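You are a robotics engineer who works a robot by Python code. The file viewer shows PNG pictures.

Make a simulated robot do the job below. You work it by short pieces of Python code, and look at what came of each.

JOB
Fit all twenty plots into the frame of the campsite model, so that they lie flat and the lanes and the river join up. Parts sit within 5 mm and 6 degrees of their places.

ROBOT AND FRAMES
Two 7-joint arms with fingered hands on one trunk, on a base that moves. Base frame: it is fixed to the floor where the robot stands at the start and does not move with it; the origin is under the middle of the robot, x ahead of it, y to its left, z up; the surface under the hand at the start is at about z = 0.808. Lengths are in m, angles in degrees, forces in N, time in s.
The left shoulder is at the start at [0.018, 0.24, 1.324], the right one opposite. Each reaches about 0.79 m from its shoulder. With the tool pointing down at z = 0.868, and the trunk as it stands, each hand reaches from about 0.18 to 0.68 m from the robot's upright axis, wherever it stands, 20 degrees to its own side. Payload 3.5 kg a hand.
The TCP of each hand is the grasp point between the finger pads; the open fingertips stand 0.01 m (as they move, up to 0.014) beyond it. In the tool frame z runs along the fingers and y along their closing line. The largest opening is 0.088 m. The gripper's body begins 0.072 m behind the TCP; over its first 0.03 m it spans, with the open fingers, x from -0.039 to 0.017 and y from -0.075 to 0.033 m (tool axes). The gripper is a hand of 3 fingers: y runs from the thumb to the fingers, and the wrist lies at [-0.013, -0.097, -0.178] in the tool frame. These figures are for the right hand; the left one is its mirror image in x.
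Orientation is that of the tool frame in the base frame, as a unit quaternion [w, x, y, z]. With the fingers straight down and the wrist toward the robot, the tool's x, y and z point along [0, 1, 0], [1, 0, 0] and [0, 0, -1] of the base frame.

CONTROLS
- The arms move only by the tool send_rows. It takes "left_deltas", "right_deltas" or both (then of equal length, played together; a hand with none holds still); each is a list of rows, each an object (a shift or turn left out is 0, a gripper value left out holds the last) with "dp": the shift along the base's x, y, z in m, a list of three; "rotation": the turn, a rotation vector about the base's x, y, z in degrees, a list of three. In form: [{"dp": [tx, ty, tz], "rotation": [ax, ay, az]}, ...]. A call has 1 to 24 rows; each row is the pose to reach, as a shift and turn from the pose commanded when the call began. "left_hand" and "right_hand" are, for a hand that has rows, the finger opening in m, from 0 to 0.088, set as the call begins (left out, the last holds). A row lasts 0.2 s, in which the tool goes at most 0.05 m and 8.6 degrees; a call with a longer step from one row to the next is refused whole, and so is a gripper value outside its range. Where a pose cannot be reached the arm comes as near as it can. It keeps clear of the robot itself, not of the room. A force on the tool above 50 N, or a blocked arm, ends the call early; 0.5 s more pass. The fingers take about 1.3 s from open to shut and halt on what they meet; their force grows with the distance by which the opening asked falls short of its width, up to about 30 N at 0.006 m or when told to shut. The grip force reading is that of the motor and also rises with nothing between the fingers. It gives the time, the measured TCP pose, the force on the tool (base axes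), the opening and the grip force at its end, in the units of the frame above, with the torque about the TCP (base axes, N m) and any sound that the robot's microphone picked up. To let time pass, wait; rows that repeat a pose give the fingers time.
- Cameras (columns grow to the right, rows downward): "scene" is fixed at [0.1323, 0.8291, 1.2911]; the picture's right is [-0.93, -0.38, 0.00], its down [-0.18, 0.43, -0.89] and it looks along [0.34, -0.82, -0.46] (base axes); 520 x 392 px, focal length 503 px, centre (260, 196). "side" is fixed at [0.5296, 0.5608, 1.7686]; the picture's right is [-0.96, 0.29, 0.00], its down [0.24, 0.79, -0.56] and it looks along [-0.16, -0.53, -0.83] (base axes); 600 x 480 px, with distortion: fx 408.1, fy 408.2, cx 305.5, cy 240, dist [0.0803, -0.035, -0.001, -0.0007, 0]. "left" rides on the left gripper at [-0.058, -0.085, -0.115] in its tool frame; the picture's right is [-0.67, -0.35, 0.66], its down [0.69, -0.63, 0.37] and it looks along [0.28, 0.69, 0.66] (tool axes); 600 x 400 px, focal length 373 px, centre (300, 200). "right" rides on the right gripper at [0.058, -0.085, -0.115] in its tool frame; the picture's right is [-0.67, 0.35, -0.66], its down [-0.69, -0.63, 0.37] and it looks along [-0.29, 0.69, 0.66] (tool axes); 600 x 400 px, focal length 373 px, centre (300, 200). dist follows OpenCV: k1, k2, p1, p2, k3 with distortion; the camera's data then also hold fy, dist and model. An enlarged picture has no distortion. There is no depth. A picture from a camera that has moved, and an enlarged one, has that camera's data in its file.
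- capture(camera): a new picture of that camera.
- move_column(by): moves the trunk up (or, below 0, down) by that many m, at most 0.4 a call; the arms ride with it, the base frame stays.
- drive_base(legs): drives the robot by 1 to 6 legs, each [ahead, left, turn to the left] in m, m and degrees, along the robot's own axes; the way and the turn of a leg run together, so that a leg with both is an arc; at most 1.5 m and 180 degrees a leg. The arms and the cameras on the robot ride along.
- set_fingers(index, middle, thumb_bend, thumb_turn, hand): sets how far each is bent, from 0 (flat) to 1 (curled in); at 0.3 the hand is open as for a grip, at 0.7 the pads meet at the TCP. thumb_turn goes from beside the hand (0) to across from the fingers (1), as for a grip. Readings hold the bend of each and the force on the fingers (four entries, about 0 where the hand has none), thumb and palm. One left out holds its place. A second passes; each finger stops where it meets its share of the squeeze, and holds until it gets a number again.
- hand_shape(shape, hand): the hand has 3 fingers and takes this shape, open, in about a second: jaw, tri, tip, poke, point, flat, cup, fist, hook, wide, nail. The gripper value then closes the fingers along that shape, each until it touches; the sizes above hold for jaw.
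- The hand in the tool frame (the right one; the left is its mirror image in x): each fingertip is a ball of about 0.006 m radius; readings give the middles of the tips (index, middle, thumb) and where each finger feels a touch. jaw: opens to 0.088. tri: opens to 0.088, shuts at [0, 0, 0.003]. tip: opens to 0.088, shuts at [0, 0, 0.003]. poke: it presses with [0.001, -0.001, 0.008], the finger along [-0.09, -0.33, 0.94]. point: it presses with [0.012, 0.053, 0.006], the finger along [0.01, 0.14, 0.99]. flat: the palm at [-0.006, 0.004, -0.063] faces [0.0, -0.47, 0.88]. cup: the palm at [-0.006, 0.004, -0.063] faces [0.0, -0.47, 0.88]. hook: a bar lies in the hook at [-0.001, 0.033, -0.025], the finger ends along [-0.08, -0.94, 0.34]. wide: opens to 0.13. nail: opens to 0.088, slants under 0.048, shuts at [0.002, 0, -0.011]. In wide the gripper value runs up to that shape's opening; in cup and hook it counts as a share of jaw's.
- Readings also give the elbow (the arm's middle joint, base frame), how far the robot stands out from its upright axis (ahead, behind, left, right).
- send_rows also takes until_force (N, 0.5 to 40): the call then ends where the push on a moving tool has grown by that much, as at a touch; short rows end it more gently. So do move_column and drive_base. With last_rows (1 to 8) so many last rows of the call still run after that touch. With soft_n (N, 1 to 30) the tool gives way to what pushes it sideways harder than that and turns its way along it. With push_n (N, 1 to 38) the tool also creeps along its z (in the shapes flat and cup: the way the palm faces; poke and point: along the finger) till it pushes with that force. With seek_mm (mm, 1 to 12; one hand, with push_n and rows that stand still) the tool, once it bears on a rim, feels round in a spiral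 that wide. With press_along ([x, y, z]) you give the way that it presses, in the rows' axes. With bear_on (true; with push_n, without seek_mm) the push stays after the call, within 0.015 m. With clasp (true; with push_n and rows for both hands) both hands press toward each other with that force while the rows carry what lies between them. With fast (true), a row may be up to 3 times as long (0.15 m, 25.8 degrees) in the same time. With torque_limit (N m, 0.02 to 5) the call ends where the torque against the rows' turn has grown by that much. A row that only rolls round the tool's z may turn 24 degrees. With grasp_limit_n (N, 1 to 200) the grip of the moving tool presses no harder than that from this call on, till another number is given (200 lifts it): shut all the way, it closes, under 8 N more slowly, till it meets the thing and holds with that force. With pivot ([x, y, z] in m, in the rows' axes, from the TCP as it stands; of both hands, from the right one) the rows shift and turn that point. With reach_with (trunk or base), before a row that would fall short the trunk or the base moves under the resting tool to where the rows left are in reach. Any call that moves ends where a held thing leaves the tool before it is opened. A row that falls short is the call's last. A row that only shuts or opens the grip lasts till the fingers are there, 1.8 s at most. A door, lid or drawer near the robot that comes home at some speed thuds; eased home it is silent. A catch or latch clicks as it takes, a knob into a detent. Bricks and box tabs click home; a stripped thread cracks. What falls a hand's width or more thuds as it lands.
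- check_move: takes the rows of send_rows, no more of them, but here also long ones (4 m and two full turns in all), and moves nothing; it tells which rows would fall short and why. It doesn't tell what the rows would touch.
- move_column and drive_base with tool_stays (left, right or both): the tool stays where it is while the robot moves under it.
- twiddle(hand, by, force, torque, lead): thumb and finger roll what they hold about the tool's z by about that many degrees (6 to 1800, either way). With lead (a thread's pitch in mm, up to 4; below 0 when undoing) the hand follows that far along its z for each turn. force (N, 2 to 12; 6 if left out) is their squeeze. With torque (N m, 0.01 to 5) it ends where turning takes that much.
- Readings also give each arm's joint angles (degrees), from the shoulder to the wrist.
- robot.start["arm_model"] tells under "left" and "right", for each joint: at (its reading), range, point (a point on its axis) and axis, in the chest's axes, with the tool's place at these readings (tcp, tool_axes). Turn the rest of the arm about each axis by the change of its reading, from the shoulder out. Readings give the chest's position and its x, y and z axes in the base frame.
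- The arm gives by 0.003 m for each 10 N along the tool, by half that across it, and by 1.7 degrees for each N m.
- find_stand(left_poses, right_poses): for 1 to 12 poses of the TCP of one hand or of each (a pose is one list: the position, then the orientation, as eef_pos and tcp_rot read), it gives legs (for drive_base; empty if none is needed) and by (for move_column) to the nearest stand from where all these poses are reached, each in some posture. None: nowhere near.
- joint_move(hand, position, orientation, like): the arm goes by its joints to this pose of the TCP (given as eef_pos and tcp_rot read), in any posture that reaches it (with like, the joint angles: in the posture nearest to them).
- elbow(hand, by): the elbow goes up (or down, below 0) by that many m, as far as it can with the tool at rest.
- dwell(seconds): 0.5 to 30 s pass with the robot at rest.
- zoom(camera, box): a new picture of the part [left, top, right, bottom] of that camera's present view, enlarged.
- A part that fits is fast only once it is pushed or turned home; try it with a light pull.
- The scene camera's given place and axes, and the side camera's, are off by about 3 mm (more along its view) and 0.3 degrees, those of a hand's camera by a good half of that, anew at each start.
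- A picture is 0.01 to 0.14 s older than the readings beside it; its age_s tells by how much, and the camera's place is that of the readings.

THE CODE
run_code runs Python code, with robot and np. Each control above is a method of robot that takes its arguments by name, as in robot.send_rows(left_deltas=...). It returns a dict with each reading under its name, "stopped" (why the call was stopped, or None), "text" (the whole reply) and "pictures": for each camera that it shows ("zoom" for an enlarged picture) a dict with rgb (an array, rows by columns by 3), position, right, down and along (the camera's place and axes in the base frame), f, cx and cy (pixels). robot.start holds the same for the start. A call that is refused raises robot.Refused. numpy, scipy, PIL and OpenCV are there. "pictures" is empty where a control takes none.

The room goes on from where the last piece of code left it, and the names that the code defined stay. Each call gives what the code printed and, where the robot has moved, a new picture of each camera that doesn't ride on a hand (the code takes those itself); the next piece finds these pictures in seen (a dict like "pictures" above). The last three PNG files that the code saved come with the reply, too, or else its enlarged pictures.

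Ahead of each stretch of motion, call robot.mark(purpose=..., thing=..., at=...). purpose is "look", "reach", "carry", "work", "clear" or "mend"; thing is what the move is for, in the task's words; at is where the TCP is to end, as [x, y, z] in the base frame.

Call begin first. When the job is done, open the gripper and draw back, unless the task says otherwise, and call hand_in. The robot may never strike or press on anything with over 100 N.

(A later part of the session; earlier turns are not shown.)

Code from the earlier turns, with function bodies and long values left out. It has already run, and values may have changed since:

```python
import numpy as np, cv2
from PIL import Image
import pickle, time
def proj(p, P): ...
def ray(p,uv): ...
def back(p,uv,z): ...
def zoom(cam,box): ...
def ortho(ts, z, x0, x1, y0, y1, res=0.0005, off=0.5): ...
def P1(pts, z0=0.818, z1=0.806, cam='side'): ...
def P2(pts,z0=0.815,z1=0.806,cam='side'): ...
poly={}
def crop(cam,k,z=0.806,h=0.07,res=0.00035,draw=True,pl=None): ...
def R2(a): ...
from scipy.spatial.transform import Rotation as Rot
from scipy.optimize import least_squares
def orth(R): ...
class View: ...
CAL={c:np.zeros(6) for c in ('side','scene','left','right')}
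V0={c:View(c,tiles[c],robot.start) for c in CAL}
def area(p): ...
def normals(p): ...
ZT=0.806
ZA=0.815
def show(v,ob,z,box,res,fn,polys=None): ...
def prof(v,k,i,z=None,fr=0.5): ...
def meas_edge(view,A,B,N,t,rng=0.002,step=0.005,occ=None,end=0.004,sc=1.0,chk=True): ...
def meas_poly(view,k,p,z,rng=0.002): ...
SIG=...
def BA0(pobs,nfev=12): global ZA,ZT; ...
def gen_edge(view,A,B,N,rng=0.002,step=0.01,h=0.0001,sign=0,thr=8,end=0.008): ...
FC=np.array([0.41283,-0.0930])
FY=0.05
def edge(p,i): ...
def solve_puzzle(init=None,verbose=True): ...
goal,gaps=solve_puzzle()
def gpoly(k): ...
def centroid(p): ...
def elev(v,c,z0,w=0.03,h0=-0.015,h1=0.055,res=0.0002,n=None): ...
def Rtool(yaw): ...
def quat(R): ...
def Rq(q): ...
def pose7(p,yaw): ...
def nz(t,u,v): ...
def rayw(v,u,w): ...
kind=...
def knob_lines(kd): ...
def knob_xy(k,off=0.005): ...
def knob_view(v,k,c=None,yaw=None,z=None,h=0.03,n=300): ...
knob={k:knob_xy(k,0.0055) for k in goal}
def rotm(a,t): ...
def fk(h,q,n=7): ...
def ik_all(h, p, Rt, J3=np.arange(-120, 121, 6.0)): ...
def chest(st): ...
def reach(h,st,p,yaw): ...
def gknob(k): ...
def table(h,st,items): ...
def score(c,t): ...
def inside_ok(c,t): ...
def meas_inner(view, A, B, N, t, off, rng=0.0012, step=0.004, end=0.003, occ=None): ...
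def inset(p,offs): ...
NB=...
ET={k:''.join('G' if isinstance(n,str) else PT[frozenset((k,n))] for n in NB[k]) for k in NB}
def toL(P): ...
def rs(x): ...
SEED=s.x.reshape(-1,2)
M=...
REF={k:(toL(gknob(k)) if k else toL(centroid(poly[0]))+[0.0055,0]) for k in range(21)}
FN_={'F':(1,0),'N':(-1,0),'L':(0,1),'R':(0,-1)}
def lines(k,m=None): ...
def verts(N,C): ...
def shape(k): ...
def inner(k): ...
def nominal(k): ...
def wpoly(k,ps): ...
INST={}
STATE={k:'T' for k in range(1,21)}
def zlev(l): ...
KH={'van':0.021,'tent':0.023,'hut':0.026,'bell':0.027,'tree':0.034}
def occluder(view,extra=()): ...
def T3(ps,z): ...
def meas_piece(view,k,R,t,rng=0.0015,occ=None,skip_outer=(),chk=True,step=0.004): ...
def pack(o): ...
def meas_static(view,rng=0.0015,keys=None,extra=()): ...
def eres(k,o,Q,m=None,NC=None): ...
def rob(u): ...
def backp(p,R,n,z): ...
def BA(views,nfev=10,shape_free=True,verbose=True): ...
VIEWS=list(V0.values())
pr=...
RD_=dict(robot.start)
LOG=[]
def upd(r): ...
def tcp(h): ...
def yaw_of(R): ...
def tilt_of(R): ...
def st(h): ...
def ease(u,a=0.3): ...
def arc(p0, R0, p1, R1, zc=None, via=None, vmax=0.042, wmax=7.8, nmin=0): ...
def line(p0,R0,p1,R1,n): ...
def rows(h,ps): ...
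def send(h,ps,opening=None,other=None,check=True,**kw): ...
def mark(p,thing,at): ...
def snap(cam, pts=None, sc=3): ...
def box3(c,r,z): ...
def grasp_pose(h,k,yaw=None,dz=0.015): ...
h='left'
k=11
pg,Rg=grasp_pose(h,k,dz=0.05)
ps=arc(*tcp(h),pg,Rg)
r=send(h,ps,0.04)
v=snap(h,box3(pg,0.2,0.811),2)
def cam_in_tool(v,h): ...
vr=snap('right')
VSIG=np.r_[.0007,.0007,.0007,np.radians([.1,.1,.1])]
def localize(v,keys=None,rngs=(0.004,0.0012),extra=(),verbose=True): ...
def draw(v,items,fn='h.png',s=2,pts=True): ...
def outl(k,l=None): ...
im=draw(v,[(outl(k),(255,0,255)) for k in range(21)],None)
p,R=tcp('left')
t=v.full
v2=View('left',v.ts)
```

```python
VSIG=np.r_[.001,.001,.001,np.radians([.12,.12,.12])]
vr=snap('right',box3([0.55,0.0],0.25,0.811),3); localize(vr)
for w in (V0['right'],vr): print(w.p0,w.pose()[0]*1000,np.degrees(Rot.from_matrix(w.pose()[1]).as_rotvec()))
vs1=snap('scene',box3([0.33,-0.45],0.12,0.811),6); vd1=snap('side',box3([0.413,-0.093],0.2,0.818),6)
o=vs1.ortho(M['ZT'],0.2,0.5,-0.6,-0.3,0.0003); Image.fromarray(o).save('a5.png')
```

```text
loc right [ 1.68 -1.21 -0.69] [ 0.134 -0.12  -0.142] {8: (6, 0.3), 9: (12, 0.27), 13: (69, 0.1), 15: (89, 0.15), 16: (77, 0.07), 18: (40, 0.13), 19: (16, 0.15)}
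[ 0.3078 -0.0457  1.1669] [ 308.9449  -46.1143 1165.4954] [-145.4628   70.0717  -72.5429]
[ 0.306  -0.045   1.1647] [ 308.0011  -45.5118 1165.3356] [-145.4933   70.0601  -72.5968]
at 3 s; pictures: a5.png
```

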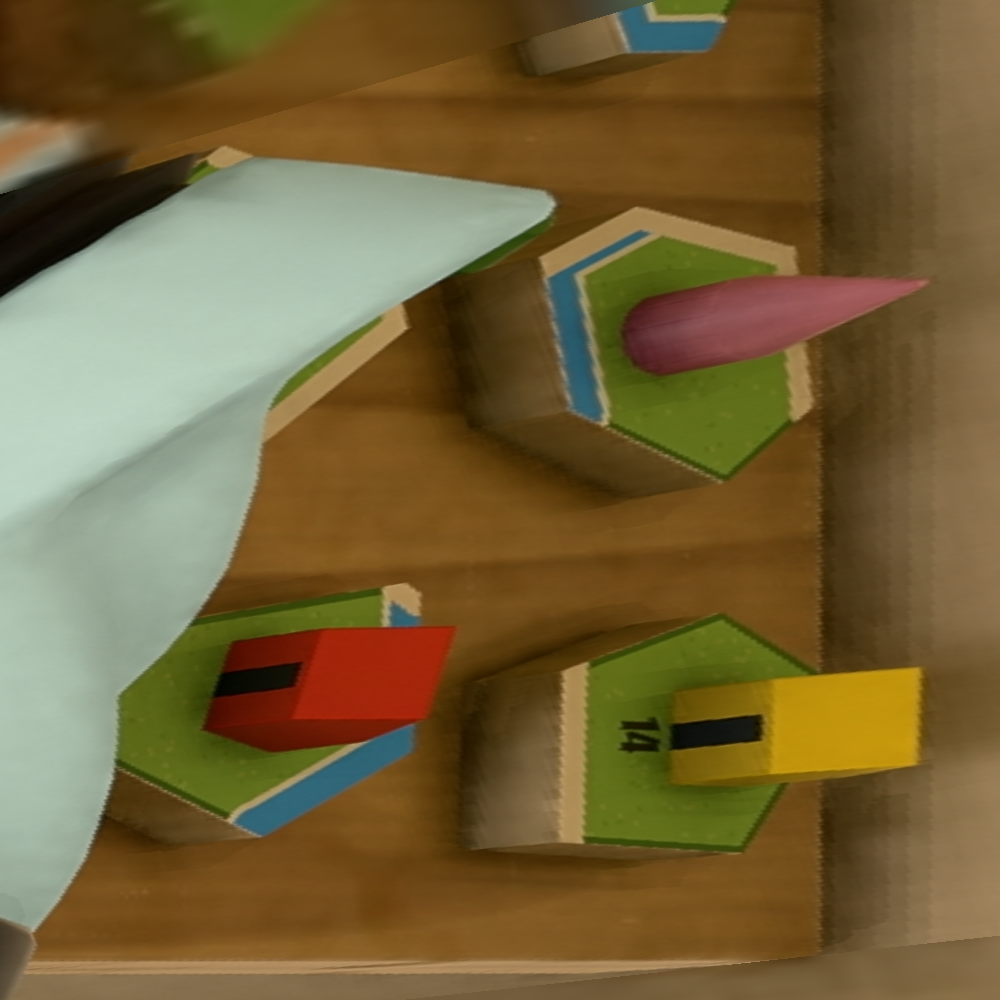

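```python
MNT={'left':(np.array([-0.058,-0.085,-0.115]),Rot.from_rotvec(np.radians([-41.65,-46.81,-130.75])).as_matrix()),'right':(np.array([0.058,-0.085,-0.115]),Rot.from_rotvec(np.radians([-41.65,46.81,130.75])).as_matrix())}
def blend(v):
    if v.cam not in MNT or getattr(v,'blended',False): return v
    pa,Ra=v.pose(); p=np.array(v.reading[v.cam+'_eef_pos']); R=Rq(v.reading[v.cam+'_tcp_rot']); a,B=MNT[v.cam]; had=np.any(v.d)
    v.p0=(v.p0+p+R@a)/2; v.R0=orth(v.R0+R@B); v.blended=True
    if had: v.d=np.r_[v.R0.T@(pa-v.p0),Rot.from_matrix(v.R0.T@Ra).as_rotvec()]-CAL[v.cam]
    return v
def true_tcp(v):
    c=CAL[v.cam]; p,R=v.pose(); R0=R@Rot.from_rotvec(c[3:]).as_matrix().T; p0=p-R0@c[:3]; a,B=MNT[v.cam]; Rt=R0@B.T
    return p0-Rt@a,Rt
def fit2d(A,B):
    a,b=A.mean(0),B.mean(0); H=(A-a).T@(B-b); th=np.degrees(np.arctan2(H[0,1]-H[1,0],H[0,0]+H[1,1])); return np.r_[b-R2(th)@a,th]
f=lambda u,w:[0.5-0.0003*w,-0.3-0.0003*u]
INST[(14,'T')]=fit2d(shape(14)[[2,3,4,1]],np.array([f(561,843),f(565,667),f(722,612),f(744,851)]))
INST[(2,'T')]=fit2d(shape(2)[[3,4,1,2]],np.array([f(414,752),f(262,836),f(404,582),f(420,595)]))
VSIG=np.r_[.0007,.0007,.0007,np.radians([.09,.09,.09])]
VIEWS+=[v,vr,vs1]
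for w in VIEWS: blend(w)
for w in VIEWS:
    if w.cam in MNT: meas_static(w,0.0012)
    else: meas_static(w,0.002)
pr=BA(VIEWS,15)
for w in VIEWS: meas_static(w,0.001)
pr=BA(VIEWS,10)
FOBS=[]
def frame_poly(): return FRM[:2]+np.array([[1,1],[1,-1],[-1,-1],[-1,1]])*FRM[3:5]@R2(FRM[2]).T
FRM=np.r_[0.4135,-0.0925,0.0,0.141,0.191]
for w,sides in((vd1,(0,1,3)),(V0['scene'],(0,2,3)),(V0['left'],(0,)),(V0['right'],(0,)),(v,(2,))):
    F=frame_poly(); N=normals(F)
    for i in sides:
        o=gen_edge(w,np.r_[F[i],M['ZA']],np.r_[F[(i+1)%4],M['ZA']],np.r_[N[i],0],0.0018,thr=4)
        if len(o)>4: FOBS.append((w,i,np.array([q[0] for q in o])))
def fit_frame(verbose=True):
    global FRM
    def rs(x):
        r=[]
        for w,i,n in FOBS:
            q=(backp(*w.pose(),n,M['ZA'])-x[:2]*1e-3)@R2(x[2]); r.append([q[:,0]*1e3-x[3],-q[:,1]*1e3-x[4],-q[:,0]*1e3-x[3],q[:,1]*1e3-x[4]][i])
        return r
    x=least_squares(lambda x:np.concatenate(rs(x)),FRM*[1e3,1e3,1,1e3,1e3],loss='cauchy',f_scale=0.15).x; FRM=x*[1e-3,1e-3,1,1e-3,1e-3]
    if verbose: print('frame',x.round(2),[(w.cam,i,len(r),round(float(np.median(r)),2)) for (w,i,n),r in zip(FOBS,rs(x))])
fit_frame()
q=(wpoly(0,INST[(0,'F')])-FRM[:2])@R2(FRM[2]); print('reception gaps',(q[:,0]+FRM[3])*1e3,(FRM[4]-q[:,1])*1e3)
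p,R=true_tcp(v); print(p,yaw_of(R),tilt_of(R),INST[(11,'T')],grasp_pose('left',11)[0])
show(V0['side'],[],M['ZT'],(0.2,0.75,-0.58,-0.2),0.0005,'a4.png',[wpoly(k,INST[(k,'T')]) for k in range(1,21)]);
show(vd1,[],M['ZA'],(0.24,0.59,-0.32,0.13),0.0003,'a5.png',[frame_poly(),wpoly(0,INST[(0,'F')])]);
```

```text
side [-0.35 -1.4   0.39] [ 0.023 -0.059 -0.074]
scene [ 0.7  -2.33  4.99] [ 0.074 -0.123  0.258]
left [ 0.41  1.06 -0.14] [ 0.089  0.088 -0.083]
right [-0.11 -0.6   0.89] [ 0.082 -0.171  0.068]
  view side 1610 mad 0.067 [0. 0. 0.] [0. 0. 0.]
  view scene 1493 mad 0.079 [0. 0. 0.] [0. 0. 0.]
  view left 579 mad 0.096 [ 0.04 -0.23 -0.18] [0.032 0.075 0.008]
  view right 366 mad 0.096 [-0.42  0.45  0.21] [-0.004 -0.047  0.074]
  view left 246 mad 0.110 [0.13 0.66 0.16] [ 0.027 -0.015 -0.064]
  view right 309 mad 0.096 [ 0.38 -0.69 -0.1 ] [ 0.059 -0.067 -0.028]
  view scene 400 mad 0.121 [0. 0. 0.] [0. 0. 0.]
ZT 0.81090 ZA 0.81882 lay [ 0.4131 -0.0928 -0.2205] hw [140.5409 190.1683] s 0.4460241504022886 {'H': np.float64(2.409), 'L': np.float64(7.157), 'W': np.float64(11.601)}
side [-0.13 -1.54  0.9 ] [ 0.023 -0.052 -0.059]
scene [ 0.8  -2.46  5.36] [ 0.075 -0.108  0.266]
left [ 0.43  1.08 -0.32] [ 0.096  0.094 -0.075]
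right [-0.23 -0.53  0.63] [ 0.073 -0.167  0.076]
  view side 1596 mad 0.066 [0. 0. 0.] [0. 0. 0.]
  view scene 1469 mad 0.079 [0. 0. 0.] [0. 0. 0.]
  view left 578 mad 0.094 [ 0.05 -0.09 -0.19] [0.033 0.077 0.012]
  view right 367 mad 0.094 [-0.45  0.47  0.2 ] [-0.006 -0.045  0.077]
  view left 244 mad 0.104 [0.12 0.53 0.15] [ 0.031 -0.014 -0.062]
  view right 310 mad 0.102 [ 0.36 -0.69 -0.12] [ 0.055 -0.067 -0.026]
  view scene 375 mad 0.110 [0. 0. 0.] [0. 0. 0.]
ZT 0.81117 ZA 0.81909 lay [ 0.4127 -0.0927 -0.2427] hw [140.5273 190.1382] s 0.465939763257532 {'H': np.float64(2.427), 'L': np.float64(7.167), 'W': np.float64(11.617)}
frame [412.38 -91.96   0.04 140.5  190.5 ] [('side', 0, 27, -0.08), ('side', 1, 15, -0.03), ('side', 3, 18, -0.06), ('scene', 0, 31, 0.05), ('scene', 2, 29, -0.0), ('scene', 3, 19, 0.41), ('left', 0, 13, 0.02), ('right', 0, 29, 0.01)]
reception gaps [88.3061 92.0668 53.4075  1.3751  1.7425] [ 1.3549 39.6023 82.7852 75.1457  0.9264]
[0.295  0.1861 0.8622] -59.46533921682579 [-0.2746 -0.2306] [  0.2959   0.1871 -59.5106] [0.2942 0.1861 0.8262]
at 3 s; pictures: a4.png, a5.png
```

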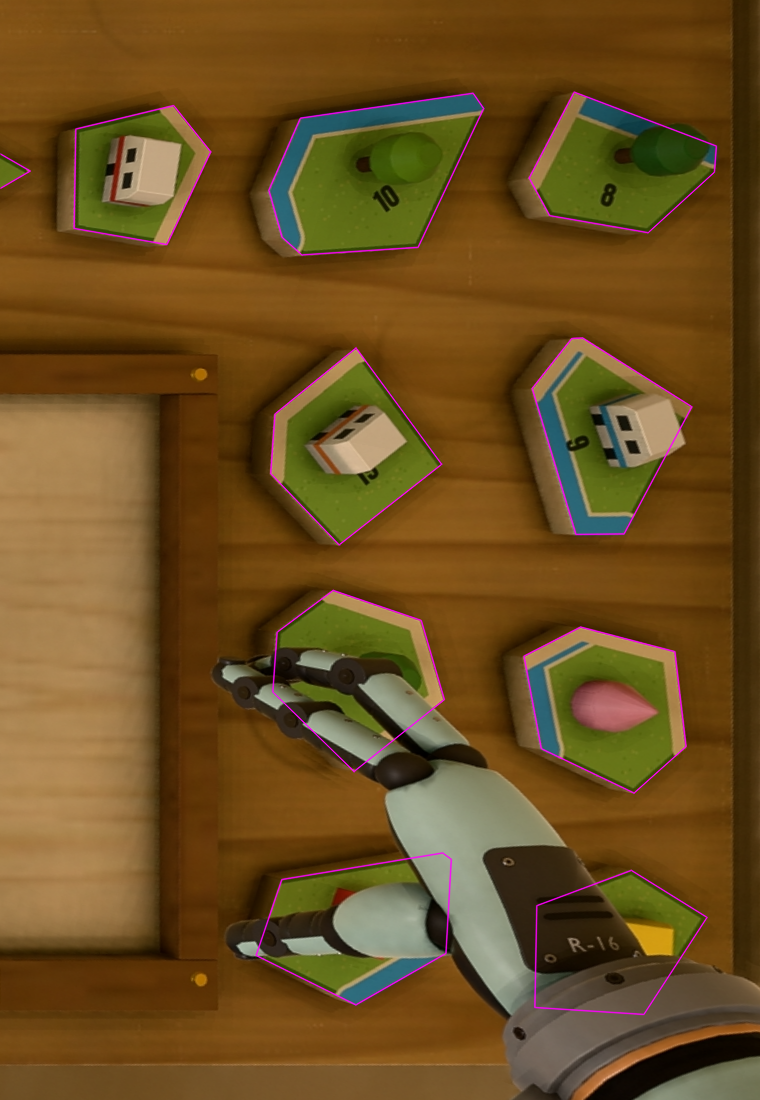

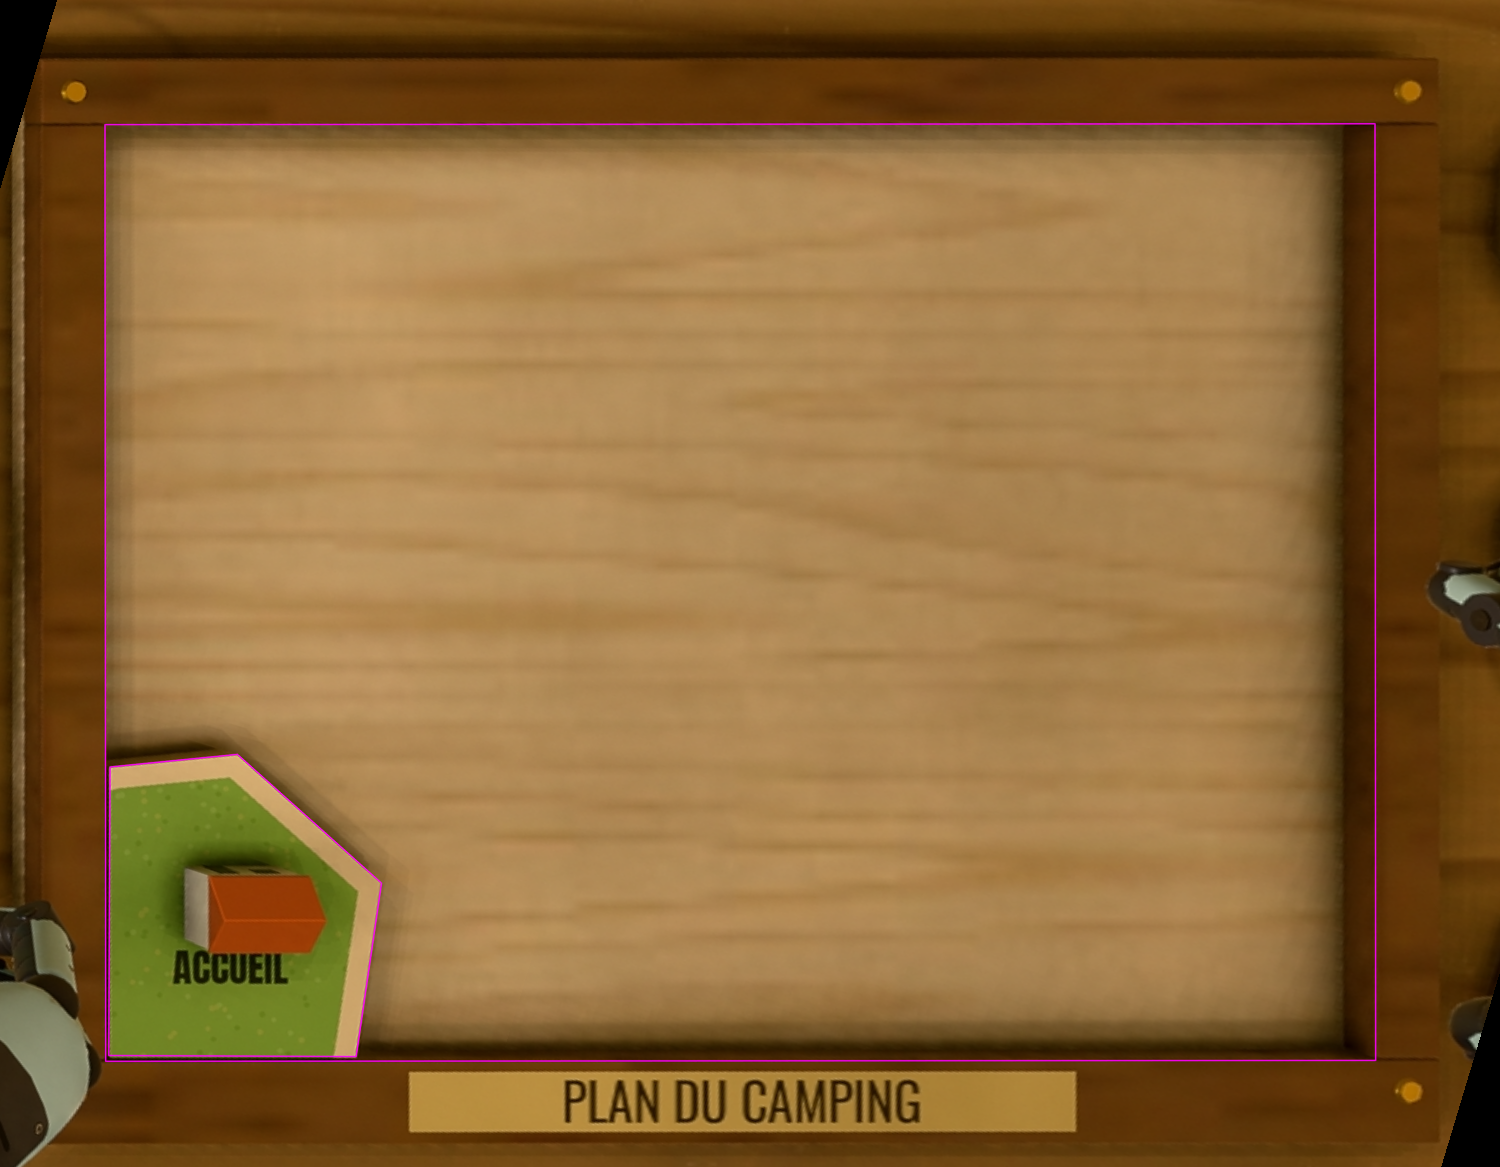

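```python
BASE={k:lines(k) for k in NB}; MID={k:(shape(k)+np.roll(shape(k),-1,0))/2 for k in NB}; DL={k:np.zeros((len(NB[k]),2)) for k in NB}; LN={}
def mk_lines(k,dl):
    N,C=BASE[k]; a=np.radians(dl[:,0]); N2=np.c_[N[:,0]*np.cos(a)-N[:,1]*np.sin(a),N[:,0]*np.sin(a)+N[:,1]*np.cos(a)]
    return N2,C+((N2-N)*MID[k]).sum(1)+dl[:,1]*1e-3
for k in NB: LN[k]=mk_lines(k,DL[k])
def lines(k,m=None): return LN[k]
def meas_static(view,rng=0.0015,keys=None,extra=()):
    occ=occluder(view,extra); view.obs=getattr(view,'obs',{})
    for k,l in STATE.items():
        if l not in 'TF' or (keys is not None and k not in keys): continue
        sk=[i for i,o in enumerate(NB[k]) if l=='F' and not isinstance(o,str) and STATE[o]=='F']
        o=meas_piece(view,k,*T3(INST[(k,l)],zlev(l)),rng,occ,sk)
        if len(o)>=3: view.obs[(k,l)]=pack(o)
        else: view.obs.pop((k,l),None)
def fit_shape(k,views,free=True,ls=None):
    ls=ls or sorted({i for w in views for i in w.obs if i[0]==k}); D=[(j,w.obs[i],backp(*w.pose(),w.obs[i]['n'],zlev(i[1]))) for j,i in enumerate(ls) for w in views if i in w.obs]
    if not D: return
    n=len(NB[k])
    def un(x): return [INST[i]+x[2*n+3*j:2*n+3*j+3]*[1e-3,1e-3,1] for j,i in enumerate(ls)]
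    def rs(x):
        NC=mk_lines(k,x[:2*n].reshape(-1,2)); I=un(x)
        return np.concatenate([rob(eres(k,o,(Q-I[j][:2])@R2(I[j][2]),None,NC)/(o['sg']*np.where(o['inn']|(np.array(list(ET[k]))[o['i']]=='G'),1,1.6))) for j,o,Q in D]+[x[:2*n]/0.3,x[2*n:]*0.1])
    x=least_squares(rs,np.r_[DL[k].ravel(),np.zeros(3*len(ls))]).x
    for i,q in zip(ls,un(x)): INST[i]=q
    DL[k]=x[:2*n].reshape(-1,2); LN[k]=mk_lines(k,DL[k])
def BA(views,nfev=10,verbose=True):
    cams=list(CAL); ins=sorted({i for v in views for i in v.obs}); hv=[v for v in views if v.cam in MNT]
    n1=26; n2=n1+3*len(ins); n3=n2+6*len(hv); Z0=np.array([M['ZT'],M['ZA']]); I0=np.array([INST[i] for i in ins])
    G=[]
    for v in views:
        a=[]
        for i,o in v.obs.items():
            N,C=LN[i[0]]; off=np.where(o['inn']==1,np.array([M['off'].get(t,0) for t in ET[i[0]]])[o['i']],M['s'])
            a.append(np.c_[o['n'],N[o['i']],C[o['i']]-off,o['sg'],np.full(len(off),ins.index(i)),np.full(len(off),i[1]!='T')])
        G.append(np.vstack(a) if a else np.zeros((0,8)))
    def part(x,j):
        v=views[j]; g=G[j]; c=cams.index(v.cam); d=x[n2+6*hv.index(v):][:6]*VSIG if v in hv else np.zeros(6)
        I=(I0+x[n1:n2].reshape(-1,3)*[1e-3,1e-3,1])[g[:,6].astype(int)]; Q=backp(*v.pose(x[6*c:6*c+6]*SIG[v.cam],d),g[:,:2],(Z0+x[24:26]*1e-3)[g[:,7].astype(int)])-I[:,:2]
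        a=np.radians(I[:,2]); nx=g[:,2]*np.cos(a)-g[:,3]*np.sin(a); ny=g[:,2]*np.sin(a)+g[:,3]*np.cos(a)
        return Q[:,0]*nx+Q[:,1]*ny-g[:,4]
    x=np.zeros(n3); x[:24]=np.concatenate([CAL[c]/SIG[c] for c in cams])
    for j,v in enumerate(hv): x[n2+6*j:n2+6*j+6]=v.d/VSIG
    w=np.r_[np.ones(24),np.full(n2-24,0.05),np.ones(n3-n2)]
    for it in range(nfev):
        H=np.diag(w*w); b=w*w*x
        for j,v in enumerate(views):
            g=G[j]
            if not len(g): continue
            c=cams.index(v.cam); idx=list(range(6*c,6*c+6))+[24,25]+[n1+3*int(q)+e for q in np.unique(g[:,6]) for e in range(3)]+(list(range(n2+6*hv.index(v),n2+6*hv.index(v)+6)) if v in hv else [])
            r=part(x,j); J=np.zeros((len(r),len(idx)))
            for a,q in enumerate(idx):
                y=x.copy(); y[q]+=1e-3; J[:,a]=(part(y,j)-r)/1e-3
            W=0.25/g[:,5]**2/(1+(r/g[:,5])**2/4); H[np.ix_(idx,idx)]+=J.T@(J*W[:,None]); b[idx]+=J.T@(W*r)
        dx=np.linalg.solve(H,b); x-=dx
        if np.abs(dx).max()<0.01: break
    mads=[np.median(np.abs(part(x,j))) if len(G[j]) else 0 for j in range(len(views))]
    for i,c in enumerate(cams): CAL[c]=x[6*i:6*i+6]*SIG[c]
    M['ZT'],M['ZA']=Z0+x[24:26]*1e-3
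    for j,i in enumerate(ins): INST[i]=I0[j]+x[n1+3*j:n1+3*j+3]*[1e-3,1e-3,1]
    for j,v in enumerate(hv): v.d=x[n2+6*j:n2+6*j+6]*VSIG
    if verbose:
        for c in cams: print(c,(CAL[c][:3]*1000).round(2),np.degrees(CAL[c][3:]).round(3))
        print('ZT %.5f ZA %.5f'%(M['ZT'],M['ZA']),'mad',(np.array(mads)*1e3).round(2),'d rms',(np.array([v.d for v in hv]).std(0)*[1e3,1e3,1e3,57.3,57.3,57.3]).round(2))
VIEWS.append(vd1)
for w in VIEWS: meas_static(w,0.001)
for it in range(4):
    for k in NB: fit_shape(k,VIEWS)
    BA(VIEWS,verbose=it==3)
fit_frame()
for k in range(21): print(k,DL[k][:,0].round(2),DL[k][:,1].round(2))
q=(wpoly(0,INST[(0,'F')])-FRM[:2])@R2(FRM[2]); print('reception gaps',(q[:,0]+FRM[3])*1e3,(FRM[4]-q[:,1])*1e3)
```

```text
side [ 0.1  -1.32  0.91] [ 0.039 -0.054 -0.045]
scene [ 0.69 -2.43  5.31] [ 0.08  -0.09   0.268]
left [ 0.42  1.15 -0.45] [ 0.108  0.102 -0.073]
right [-0.17 -0.44  0.36] [ 0.065 -0.167  0.078]
ZT 0.81125 ZA 0.81910 mad [0.06 0.07 0.09 0.1  0.1  0.1  0.12 0.1 ] d rms [0.29 0.44 0.16 0.03 0.06 0.05]
frame [412.19 -92.05   0.03 140.52 190.56] [('side', 0, 27, -0.12), ('side', 1, 15, -0.03), ('side', 3, 18, -0.08), ('scene', 0, 31, 0.06), ('scene', 2, 29, -0.0), ('scene', 3, 19, 0.32), ('left', 0, 13, 0.02), ('right', 0, 29, 0.02)]
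0 [-0.13 -0.05 -0.03  0.15  0.12] [0.22 0.15 0.   0.33 0.08]
1 [ 0.11  0.06  0.   -0.05 -0.1 ] [-0.01  0.01 -0.06  0.01 -0.05]
2 [ 0.05  0.   -0.   -0.07  0.11 -0.  ] [-0.08 -0.    0.    0.15 -0.17  0.17]
3 [ 0.11  0.   -0.08 -0.05] [ 0.02 -0.04  0.04 -0.02]
4 [ 0.02 -0.01  0.14 -0.13 -0.03] [-0.03 -0.07  0.   -0.04 -0.04]
5 [ 0.1  -0.   -0.06 -0.02] [ 0.03 -0.02  0.03 -0.04]
6 [-0.02 -0.07  0.03 -0.    0.05] [ 0.04 -0.    0.06 -0.02  0.04]
7 [ 0.01 -0.02 -0.04  0.02  0.05  0.  ] [-0.   -0.01 -0.02  0.07 -0.07  0.04]
8 [-0.   -0.   -0.04  0.02 -0.    0.03] [-0.05  0.02  0.   -0.05  0.01  0.01]
9 [-0.08 -0.02  0.03  0.01  0.02  0.  ] [ 0.14 -0.02  0.25 -0.07  0.16  0.  ]
10 [-0.1  -0.   -0.01  0.1   0.    0.01  0.02] [-0.01 -0.    0.03  0.03  0.01 -0.07  0.1 ]
11 [ 0.01  0.06  0.05 -0.05 -0.09] [ 0.   -0.03  0.02 -0.   -0.02]
12 [ 0.02  0.01  0.01  0.01  0.   -0.05] [ 0.04 -0.2   0.06 -0.11 -0.05 -0.01]
13 [ 0.03 -0.02  0.   -0.04  0.17 -0.14] [-0.05  0.1  -0.01 -0.04  0.06  0.05]
14 [ 0.02 -0.02  0.04 -0.03 -0.02] [-0.01  0.01 -0.01 -0.    0.01]
15 [-0.03  0.05  0.02 -0.04] [0.02 0.01 0.02 0.01]
16 [-0.1   0.05 -0.1   0.01  0.15] [ 0.   -0.04  0.03 -0.03 -0.01]
17 [ 0.05 -0.17 -0.02  0.15 -0.01] [ 0.04 -0.03 -0.01 -0.   -0.04]
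18 [ 0.04  0.   -0.12 -0.    0.08] [-0.02  0.02 -0.04  0.01 -0.02]
19 [ 0.    0.03 -0.09  0.07 -0.02] [0.06 0.1  0.02 0.05 0.07]
20 [-0.01  0.01 -0.01  0.02] [ 0.04 -0.02  0.04 -0.01]
reception gaps [88.2957 92.0642 53.4347  1.0222  1.0514] [ 1.1394 39.6009 82.8357 75.216   1.051 ]
at 3 s; pictures: none, as the robot has not moved
```

```python
from scipy.optimize import linprog
def nominal(k): return np.r_[FRM[:2]+R2(FRM[2])@REF[k],FRM[2]]
def contacts(P):
    # rows: (a, b or None, point, normal from a to b, gap)
    out=[]; W={k:wpoly(k,P[k]) for k in P}; NW={k:LN[k][0]@R2(P[k][2]).T for k in P}
    for a in P:
        for i,b in enumerate(NB[a]):
            A0,A1=edge(W[a],i)
            if isinstance(b,str):
                n0=np.array(FN_[b],float); n=R2(FRM[2])@n0
                for E in(A0,A1): out.append((a,None,E,n,np.abs(n0)@FRM[3:5]-(E-FRM[:2])@n))
            elif b>a and b in P:
                j=NB[b].index(a); B0,B1=edge(W[b],j); n=NW[a][i]-NW[b][j]; n/=np.linalg.norm(n); T=np.array([n[1],-n[0]])
                for E in((A0 if A0@T>B1@T else B1),(A1 if A1@T<B0@T else B0)):
                    out.append((a,b,E,n,(E-A0)@NW[a][i]+(E-B0)@NW[b][j]))
    for a,b in((14,20),(15,19),(3,7),(9,14),(7,18),(5,15),(8,4)):
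        if a in P and b in P:
            n=R2(FRM[2])@(M['seed'][b]-M['seed'][a]); n/=np.linalg.norm(n); ia=np.argmax(W[a]@n); ib=np.argmin(W[b]@n)
            out.append((a,b,W[a][ia],n,(W[b][ib]-W[a][ia])@n))
    return out
def plan(order,gmin=0.15,cap=1.3,verbose=True):
    rest=[k for k in order if STATE[k]!='F']; P={k:(INST[(k,'F')] if STATE[k]=='F' else nominal(k)) for k in NB}; n=len(rest); ix={k:i for i,k in enumerate(rest)}
    # variables (mm, deg): target 3n, entry 3n, room n, least room 1, |target| 3n, |entry-target| 3n, overlap n
    nv=14*n+1; A=[]; B=[]
    def co(k,E,nn): r=(E-P[k][:2])*1e3; return np.array([nn[0],nn[1],np.radians(r[0]*nn[1]-r[1]*nn[0])])
    for a,b,E,nn,g in contacts(P):
        if a not in ix and b not in ix: continue
        later=a if ix.get(a,-1)>ix.get(b,-1) else b
        for entry in(0,1):
            row=np.zeros(nv)
            for k,s in((a,1),(b,-1)):
                if k in ix: o=3*ix[k]+(3*n if entry and k==later else 0); row[o:o+3]+=s*co(k,E,nn)
            if entry: row[6*n+ix[later]]=1
            else: row[13*n+1+ix[later]]=-1
            A.append(row); B.append(g*1e3-(0 if entry else gmin))
    for i in range(n):
        row=np.zeros(nv); row[7*n]=1; row[6*n+i]=-1; A.append(row); B.append(0)
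    for j in range(3*n):
        for s in(1,-1):
            row=np.zeros(nv); row[j]=s; row[7*n+1+j]=-1; A.append(row); B.append(0)
            row=np.zeros(nv); row[3*n+j]=s; row[j]=-s; row[10*n+1+j]=-1; A.append(row); B.append(0)
    c=np.r_[np.zeros(6*n),-np.ones(n),-10,np.tile([0.01,0.01,0.4],n),np.tile([0.03,0.03,0.4],n),np.full(n,200)]
    bd=[(-3,3),(-3,3),(-1,1)]*n+[(-6,6),(-6,6),(-1.5,1.5)]*n+[(None,cap)]*(n+1)+[(0,None)]*(7*n)
    x=linprog(c,np.array(A),np.array(B),bounds=bd,method='highs').x; out={}
    for k,i in ix.items():
        out[k]=(P[k]+x[3*i:3*i+3]*[1e-3,1e-3,1],P[k]+x[3*n+3*i:][:3]*[1e-3,1e-3,1],x[6*n+i])
        if verbose==2: print(k,'target',x[3*i:3*i+3].round(2),'entry',(x[3*n+3*i:][:3]-x[3*i:3*i+3]).round(2),'room %.2f'%x[6*n+i])
    if verbose: print('room',{k:round(float(out[k][2]),2) for k in rest})
    return out
for o in ([11,12,16,17,13,6,1,20,5,4,3,2,7,18,19,9,10,15,8,14],[11,12,16,17,13,6,1,20,5,4,3,7,18,19,2,8,14,15,10,9],[11,12,16,17,13,6,1,20,5,4,3,19,18,7,2,15,14,10,9,8],[11,12,16,17,13,6,1,7,2,18,19,8,14,9,3,20,15,10,4,5],[11,12,16,17,13,6,1,7,2,18,19,8,14,9,15,10,20,3,4,5]):
    pl=plan(o)
ORDER=[11,12,16,17,13,6,1,20,5,4,3,2,7,18,19,9,10,15,8,14]; pl=plan(ORDER,verbose=2)
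```

```text
room {11: 1.3, 12: 1.3, 16: 1.3, 17: 1.3, 13: 1.3, 6: 1.3, 1: 0.8, 20: 1.3, 5: 1.3, 4: 1.3, 3: 1.3, 2: 1.3, 7: 1.3, 18: 1.3, 19: 1.09, 9: 1.3, 10: 1.3, 15: 0.8, 8: 1.06, 14: 1.3}
room {11: 1.3, 12: 1.3, 16: 1.3, 17: 1.3, 13: 1.3, 6: 1.3, 1: 0.81, 20: 1.3, 5: 1.3, 4: 1.3, 3: 1.3, 7: 1.3, 18: 1.3, 19: 1.15, 2: 1.09, 8: 1.3, 14: 1.3, 15: 1.3, 10: 0.98, 9: 1.23}
room {11: 1.3, 12: 1.3, 16: 1.3, 17: 1.3, 13: 1.3, 6: 1.3, 1: 0.84, 20: 1.3, 5: 1.3, 4: 1.3, 3: 1.3, 19: 1.3, 18: 1.3, 7: 1.3, 2: 1.18, 15: 1.3, 14: 1.3, 10: 1.07, 9: 1.16, 8: 0.87}
room {11: 1.3, 12: 1.3, 16: 1.3, 17: 1.3, 13: 1.3, 6: 1.3, 1: 0.82, 7: 1.3, 2: 1.16, 18: 1.3, 19: 1.3, 8: 1.3, 14: 1.3, 9: 1.3, 3: 1.29, 20: 1.3, 15: 1.29, 10: 0.82, 4: 1.3, 5: 1.3}
room {11: 1.3, 12: 1.3, 16: 1.3, 17: 1.3, 13: 1.3, 6: 1.3, 1: 0.84, 7: 1.3, 2: 1.18, 18: 1.3, 19: 1.3, 8: 1.3, 14: 1.3, 9: 1.3, 15: 1.3, 10: 0.84, 20: 0.84, 3: 1.21, 4: 1.1, 5: 1.28}
11 target [ 0.33  0.74 -0.01] entry [ 1.27 -1.15  0.  ] room 1.30
12 target [-0.79 -1.52 -0.  ] entry [1.54 0.   0.  ] room 1.30
16 target [-0.03 -0.79 -0.  ] entry [ 0.98 -4.59  0.  ] room 1.30
17 target [-0.21  0.06 -0.  ] entry [ 1.15 -1.16  0.  ] room 1.30
13 target [-0.37 -0.79 -0.  ] entry [ 2.72 -1.59  0.  ] room 1.30
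6 target [-1.75 -0.53  0.01] entry [ 1.16 -0.03  0.  ] room 1.30
1 target [-0.3  -0.38 -0.  ] entry [ 0.   -2.37  0.1 ] room 0.80
20 target [ 0.8  -0.75 -0.  ] entry [0.09 1.15 0.  ] room 1.30
5 target [ 0.22 -0.76 -0.  ] entry [-1.15  1.15  0.  ] room 1.30
4 target [ 0.28 -0.67 -0.  ] entry [-1.11  0.34  0.  ] room 1.30
3 target [ 0.19 -0.22 -0.  ] entry [-1.15  0.    0.  ] room 1.30
2 target [ 0.14 -0.   -0.  ] entry [-1.15 -0.48  0.  ] room 1.30
7 target [-0.7  -0.24 -0.  ] entry [ 1.03 -1.62  0.  ] room 1.30
18 target [ 0.54 -0.01 -0.  ] entry [ 0.   -1.15  0.  ] room 1.30
19 target [-0.19  0.81 -0.  ] entry [ 0.94 -1.35  0.  ] room 1.09
9 target [ 0.77 -0.   -0.  ] entry [-0.99 -0.6   0.  ] room 1.30
10 target [ 1.06 -0.71 -0.  ] entry [-3.16  1.11  0.  ] room 1.30
15 target [ 0.77 -0.7  -0.  ] entry [ 0.    0.63 -0.02] room 0.80
8 target [ 0.72  0.19 -0.  ] entry [ 0.   -0.81  0.  ] room 1.06
14 target [ 0.8  -0.31 -0.  ] entry [0. 0. 0.] room 1.30
room {11: 1.3, 12: 1.3, 16: 1.3, 17: 1.3, 13: 1.3, 6: 1.3, 1: 0.8, 20: 1.3, 5: 1.3, 4: 1.3, 3: 1.3, 2: 1.3, 7: 1.3, 18: 1.3, 19: 1.09, 9: 1.3, 10: 1.3, 15: 0.8, 8: 1.06, 14: 1.3}
at 3 s; pictures: none, as the robot has not moved
```

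```python
EST={'left':true_tcp(v),'right':true_tcp(vr)}
def rows(h,ps):
    p,R=EST[h]; return [{'dp':[round(float(a),5) for a in q-p],'rotation':[round(float(a),3) for a in np.degrees(Rot.from_matrix(S@R.T).as_rotvec())]} for q,S in ps]
def send(h,ps,opening=None,other=None,check=True,**kw):
    a={h+'_deltas':rows(h,ps)}; h2='left' if h=='right' else 'right'
    if opening is not None: a[h+'_hand']=opening
    if other is not None:
        p2,o2=other; n=max(len(ps),len(p2))
        a[h+'_deltas']=rows(h,ps+[ps[-1]]*(n-len(ps))); a[h2+'_deltas']=rows(h2,p2+[p2[-1]]*(n-len(p2)))
        if o2 is not None: a[h2+'_hand']=o2
    if check:
        c=robot.check_move(**{k:v for k,v in a.items() if k.endswith('deltas')})
        if 'every row is in reach' not in c['text']: raise RuntimeError(c['text'])
    r=upd(robot.send_rows(**a,**kw)); st(h)
    EST[h]=ps[-1] if r['stopped'] is None else tcp(h)
    if other is not None: EST[h2]=other[0][-1] if r['stopped'] is None else tcp(h2); st(h2)
    if np.linalg.norm(EST[h][0]-tcp(h)[0])>0.004: print('!! off by',(tcp(h)[0]-EST[h][0])*1e3); EST[h]=tcp(h)
    for l in r['text'].split('\n'):
        if any(w in l for w in('sound','heard','short','left the','slip')): print('>>',l)
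    return r
h='left'; k=11
pg,Rg=grasp_pose(h,k,dz=0.013)
r=send(h,line(*EST[h],pg,Rg,4))
r=send(h,[EST[h]],0.0,grasp_limit_n=10); print(r['text'])
v=snap(h,box3(pg,0.13,0.811),2); blend(v); draw(v,[(outl(k),(255,0,255)) for k in (11,0,1)])
vs=snap('scene',box3(pg,0.02,0.83),6); Image.fromarray(vs.ts[-1]['rgb']).save('s.png')
```

```text
t 4.6 left [0.2936 0.1872 0.8247] yaw -59.51 tilt [0.11 0.03] F [0.2, 0.1, -0.4] gap 0.0394 grip 0.0 elbow [-0.029, 0.321, 1.0364] q [-11.7, 17.3, -11.1, 104.7, 66.0, -77.5, -33.2] stop None
t 5.9 left [0.2936 0.1872 0.8249] yaw -59.51 tilt [0.11 0.03] F [-0.3, 0.2, 0.9] gap 0.0151 grip 10.1 elbow [-0.029, 0.321, 1.0364] q [-11.7, 17.3, -11.1, 104.7, 65.9, -77.5, -33.2] stop None
clock: 5.9
left_eef_pos: [0.2936, 0.1872, 0.8249]
left_tcp_rot: [0.0, 0.965, 0.263, 0.001]
left_force: [-0.3, 0.2, 0.9]
left_mean force: [0.1, -0.12, 0.2]
left_moment: [-0.02, 0.0, 0.02]
left_finger_gap: 0.0151
left_grasp_force: 10.1
left_shape: jaw
left_bend: [0.63, 0.63, 0.61, 1.0]
left_finger forces: [3.3, 0.8, 0.0, 0.1, 4.4, 0.1]
left_fingertips: [[-0.0049, 0.0123, 0.004], [0.0091, 0.0139, 0.0044], [0.0001, -0.0184, 0.0028]]
left_touch: [[-0.0055, 0.009, 0.0038], [0.0085, 0.0092, 0.0037], [-0.0003, -0.0128, 0.0022]]
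left_joint angles: [-11.7, 17.3, -11.1, 104.7, 65.9, -77.5, -33.2]
left_elbow: [-0.029, 0.321, 1.0364]
right_eef_pos: [0.3906, -0.1051, 1.0498]
right_tcp_rot: [-0.001, 0.707, 0.707, 0.0]
right_force: [0.2, 0.6, 0.2]
right_mean force: [0.03, -0.05, 0.13]
right_moment: [0.01, 0.0, 0.0]
right_finger_gap: 0.0873
right_grasp_force: 0.1
right_shape: jaw
right_bend: [0.3, 0.3, 0.3, 0.97]
right_finger forces: [0.1, 0.1, 0.0, 0.0, 0.0, 0.0]
right_fingertips: [[0.0049, 0.0485, 0.002], [-0.0092, 0.0493, 0.0029], [0.0002, -0.0496, 0.0012]]
right_joint angles: [12.8, -3.5, -20.4, 126.4, 33.6, -130.7, 64.7]
right_elbow: [0.1016, -0.2063, 1.0345]
left joints allow a turn about the tool's z of: [290.0, -40.0]
trunk travel left (down, up): [-0.397, 0.058]
robot x, y, heading: [-0.002, -0.0011, 0.0]
stands out: [0.455, 0.23, 0.386, 0.299]
chest position: [-0.0254, 0.0007, 1.323]
chest axes: [[0.9999, 0.0, -0.0107], [0.0, 1.0, -0.0005], [0.0107, 0.0005, 0.9999]]
at 6 s; pictures: scene, side, h.png, s.png
```

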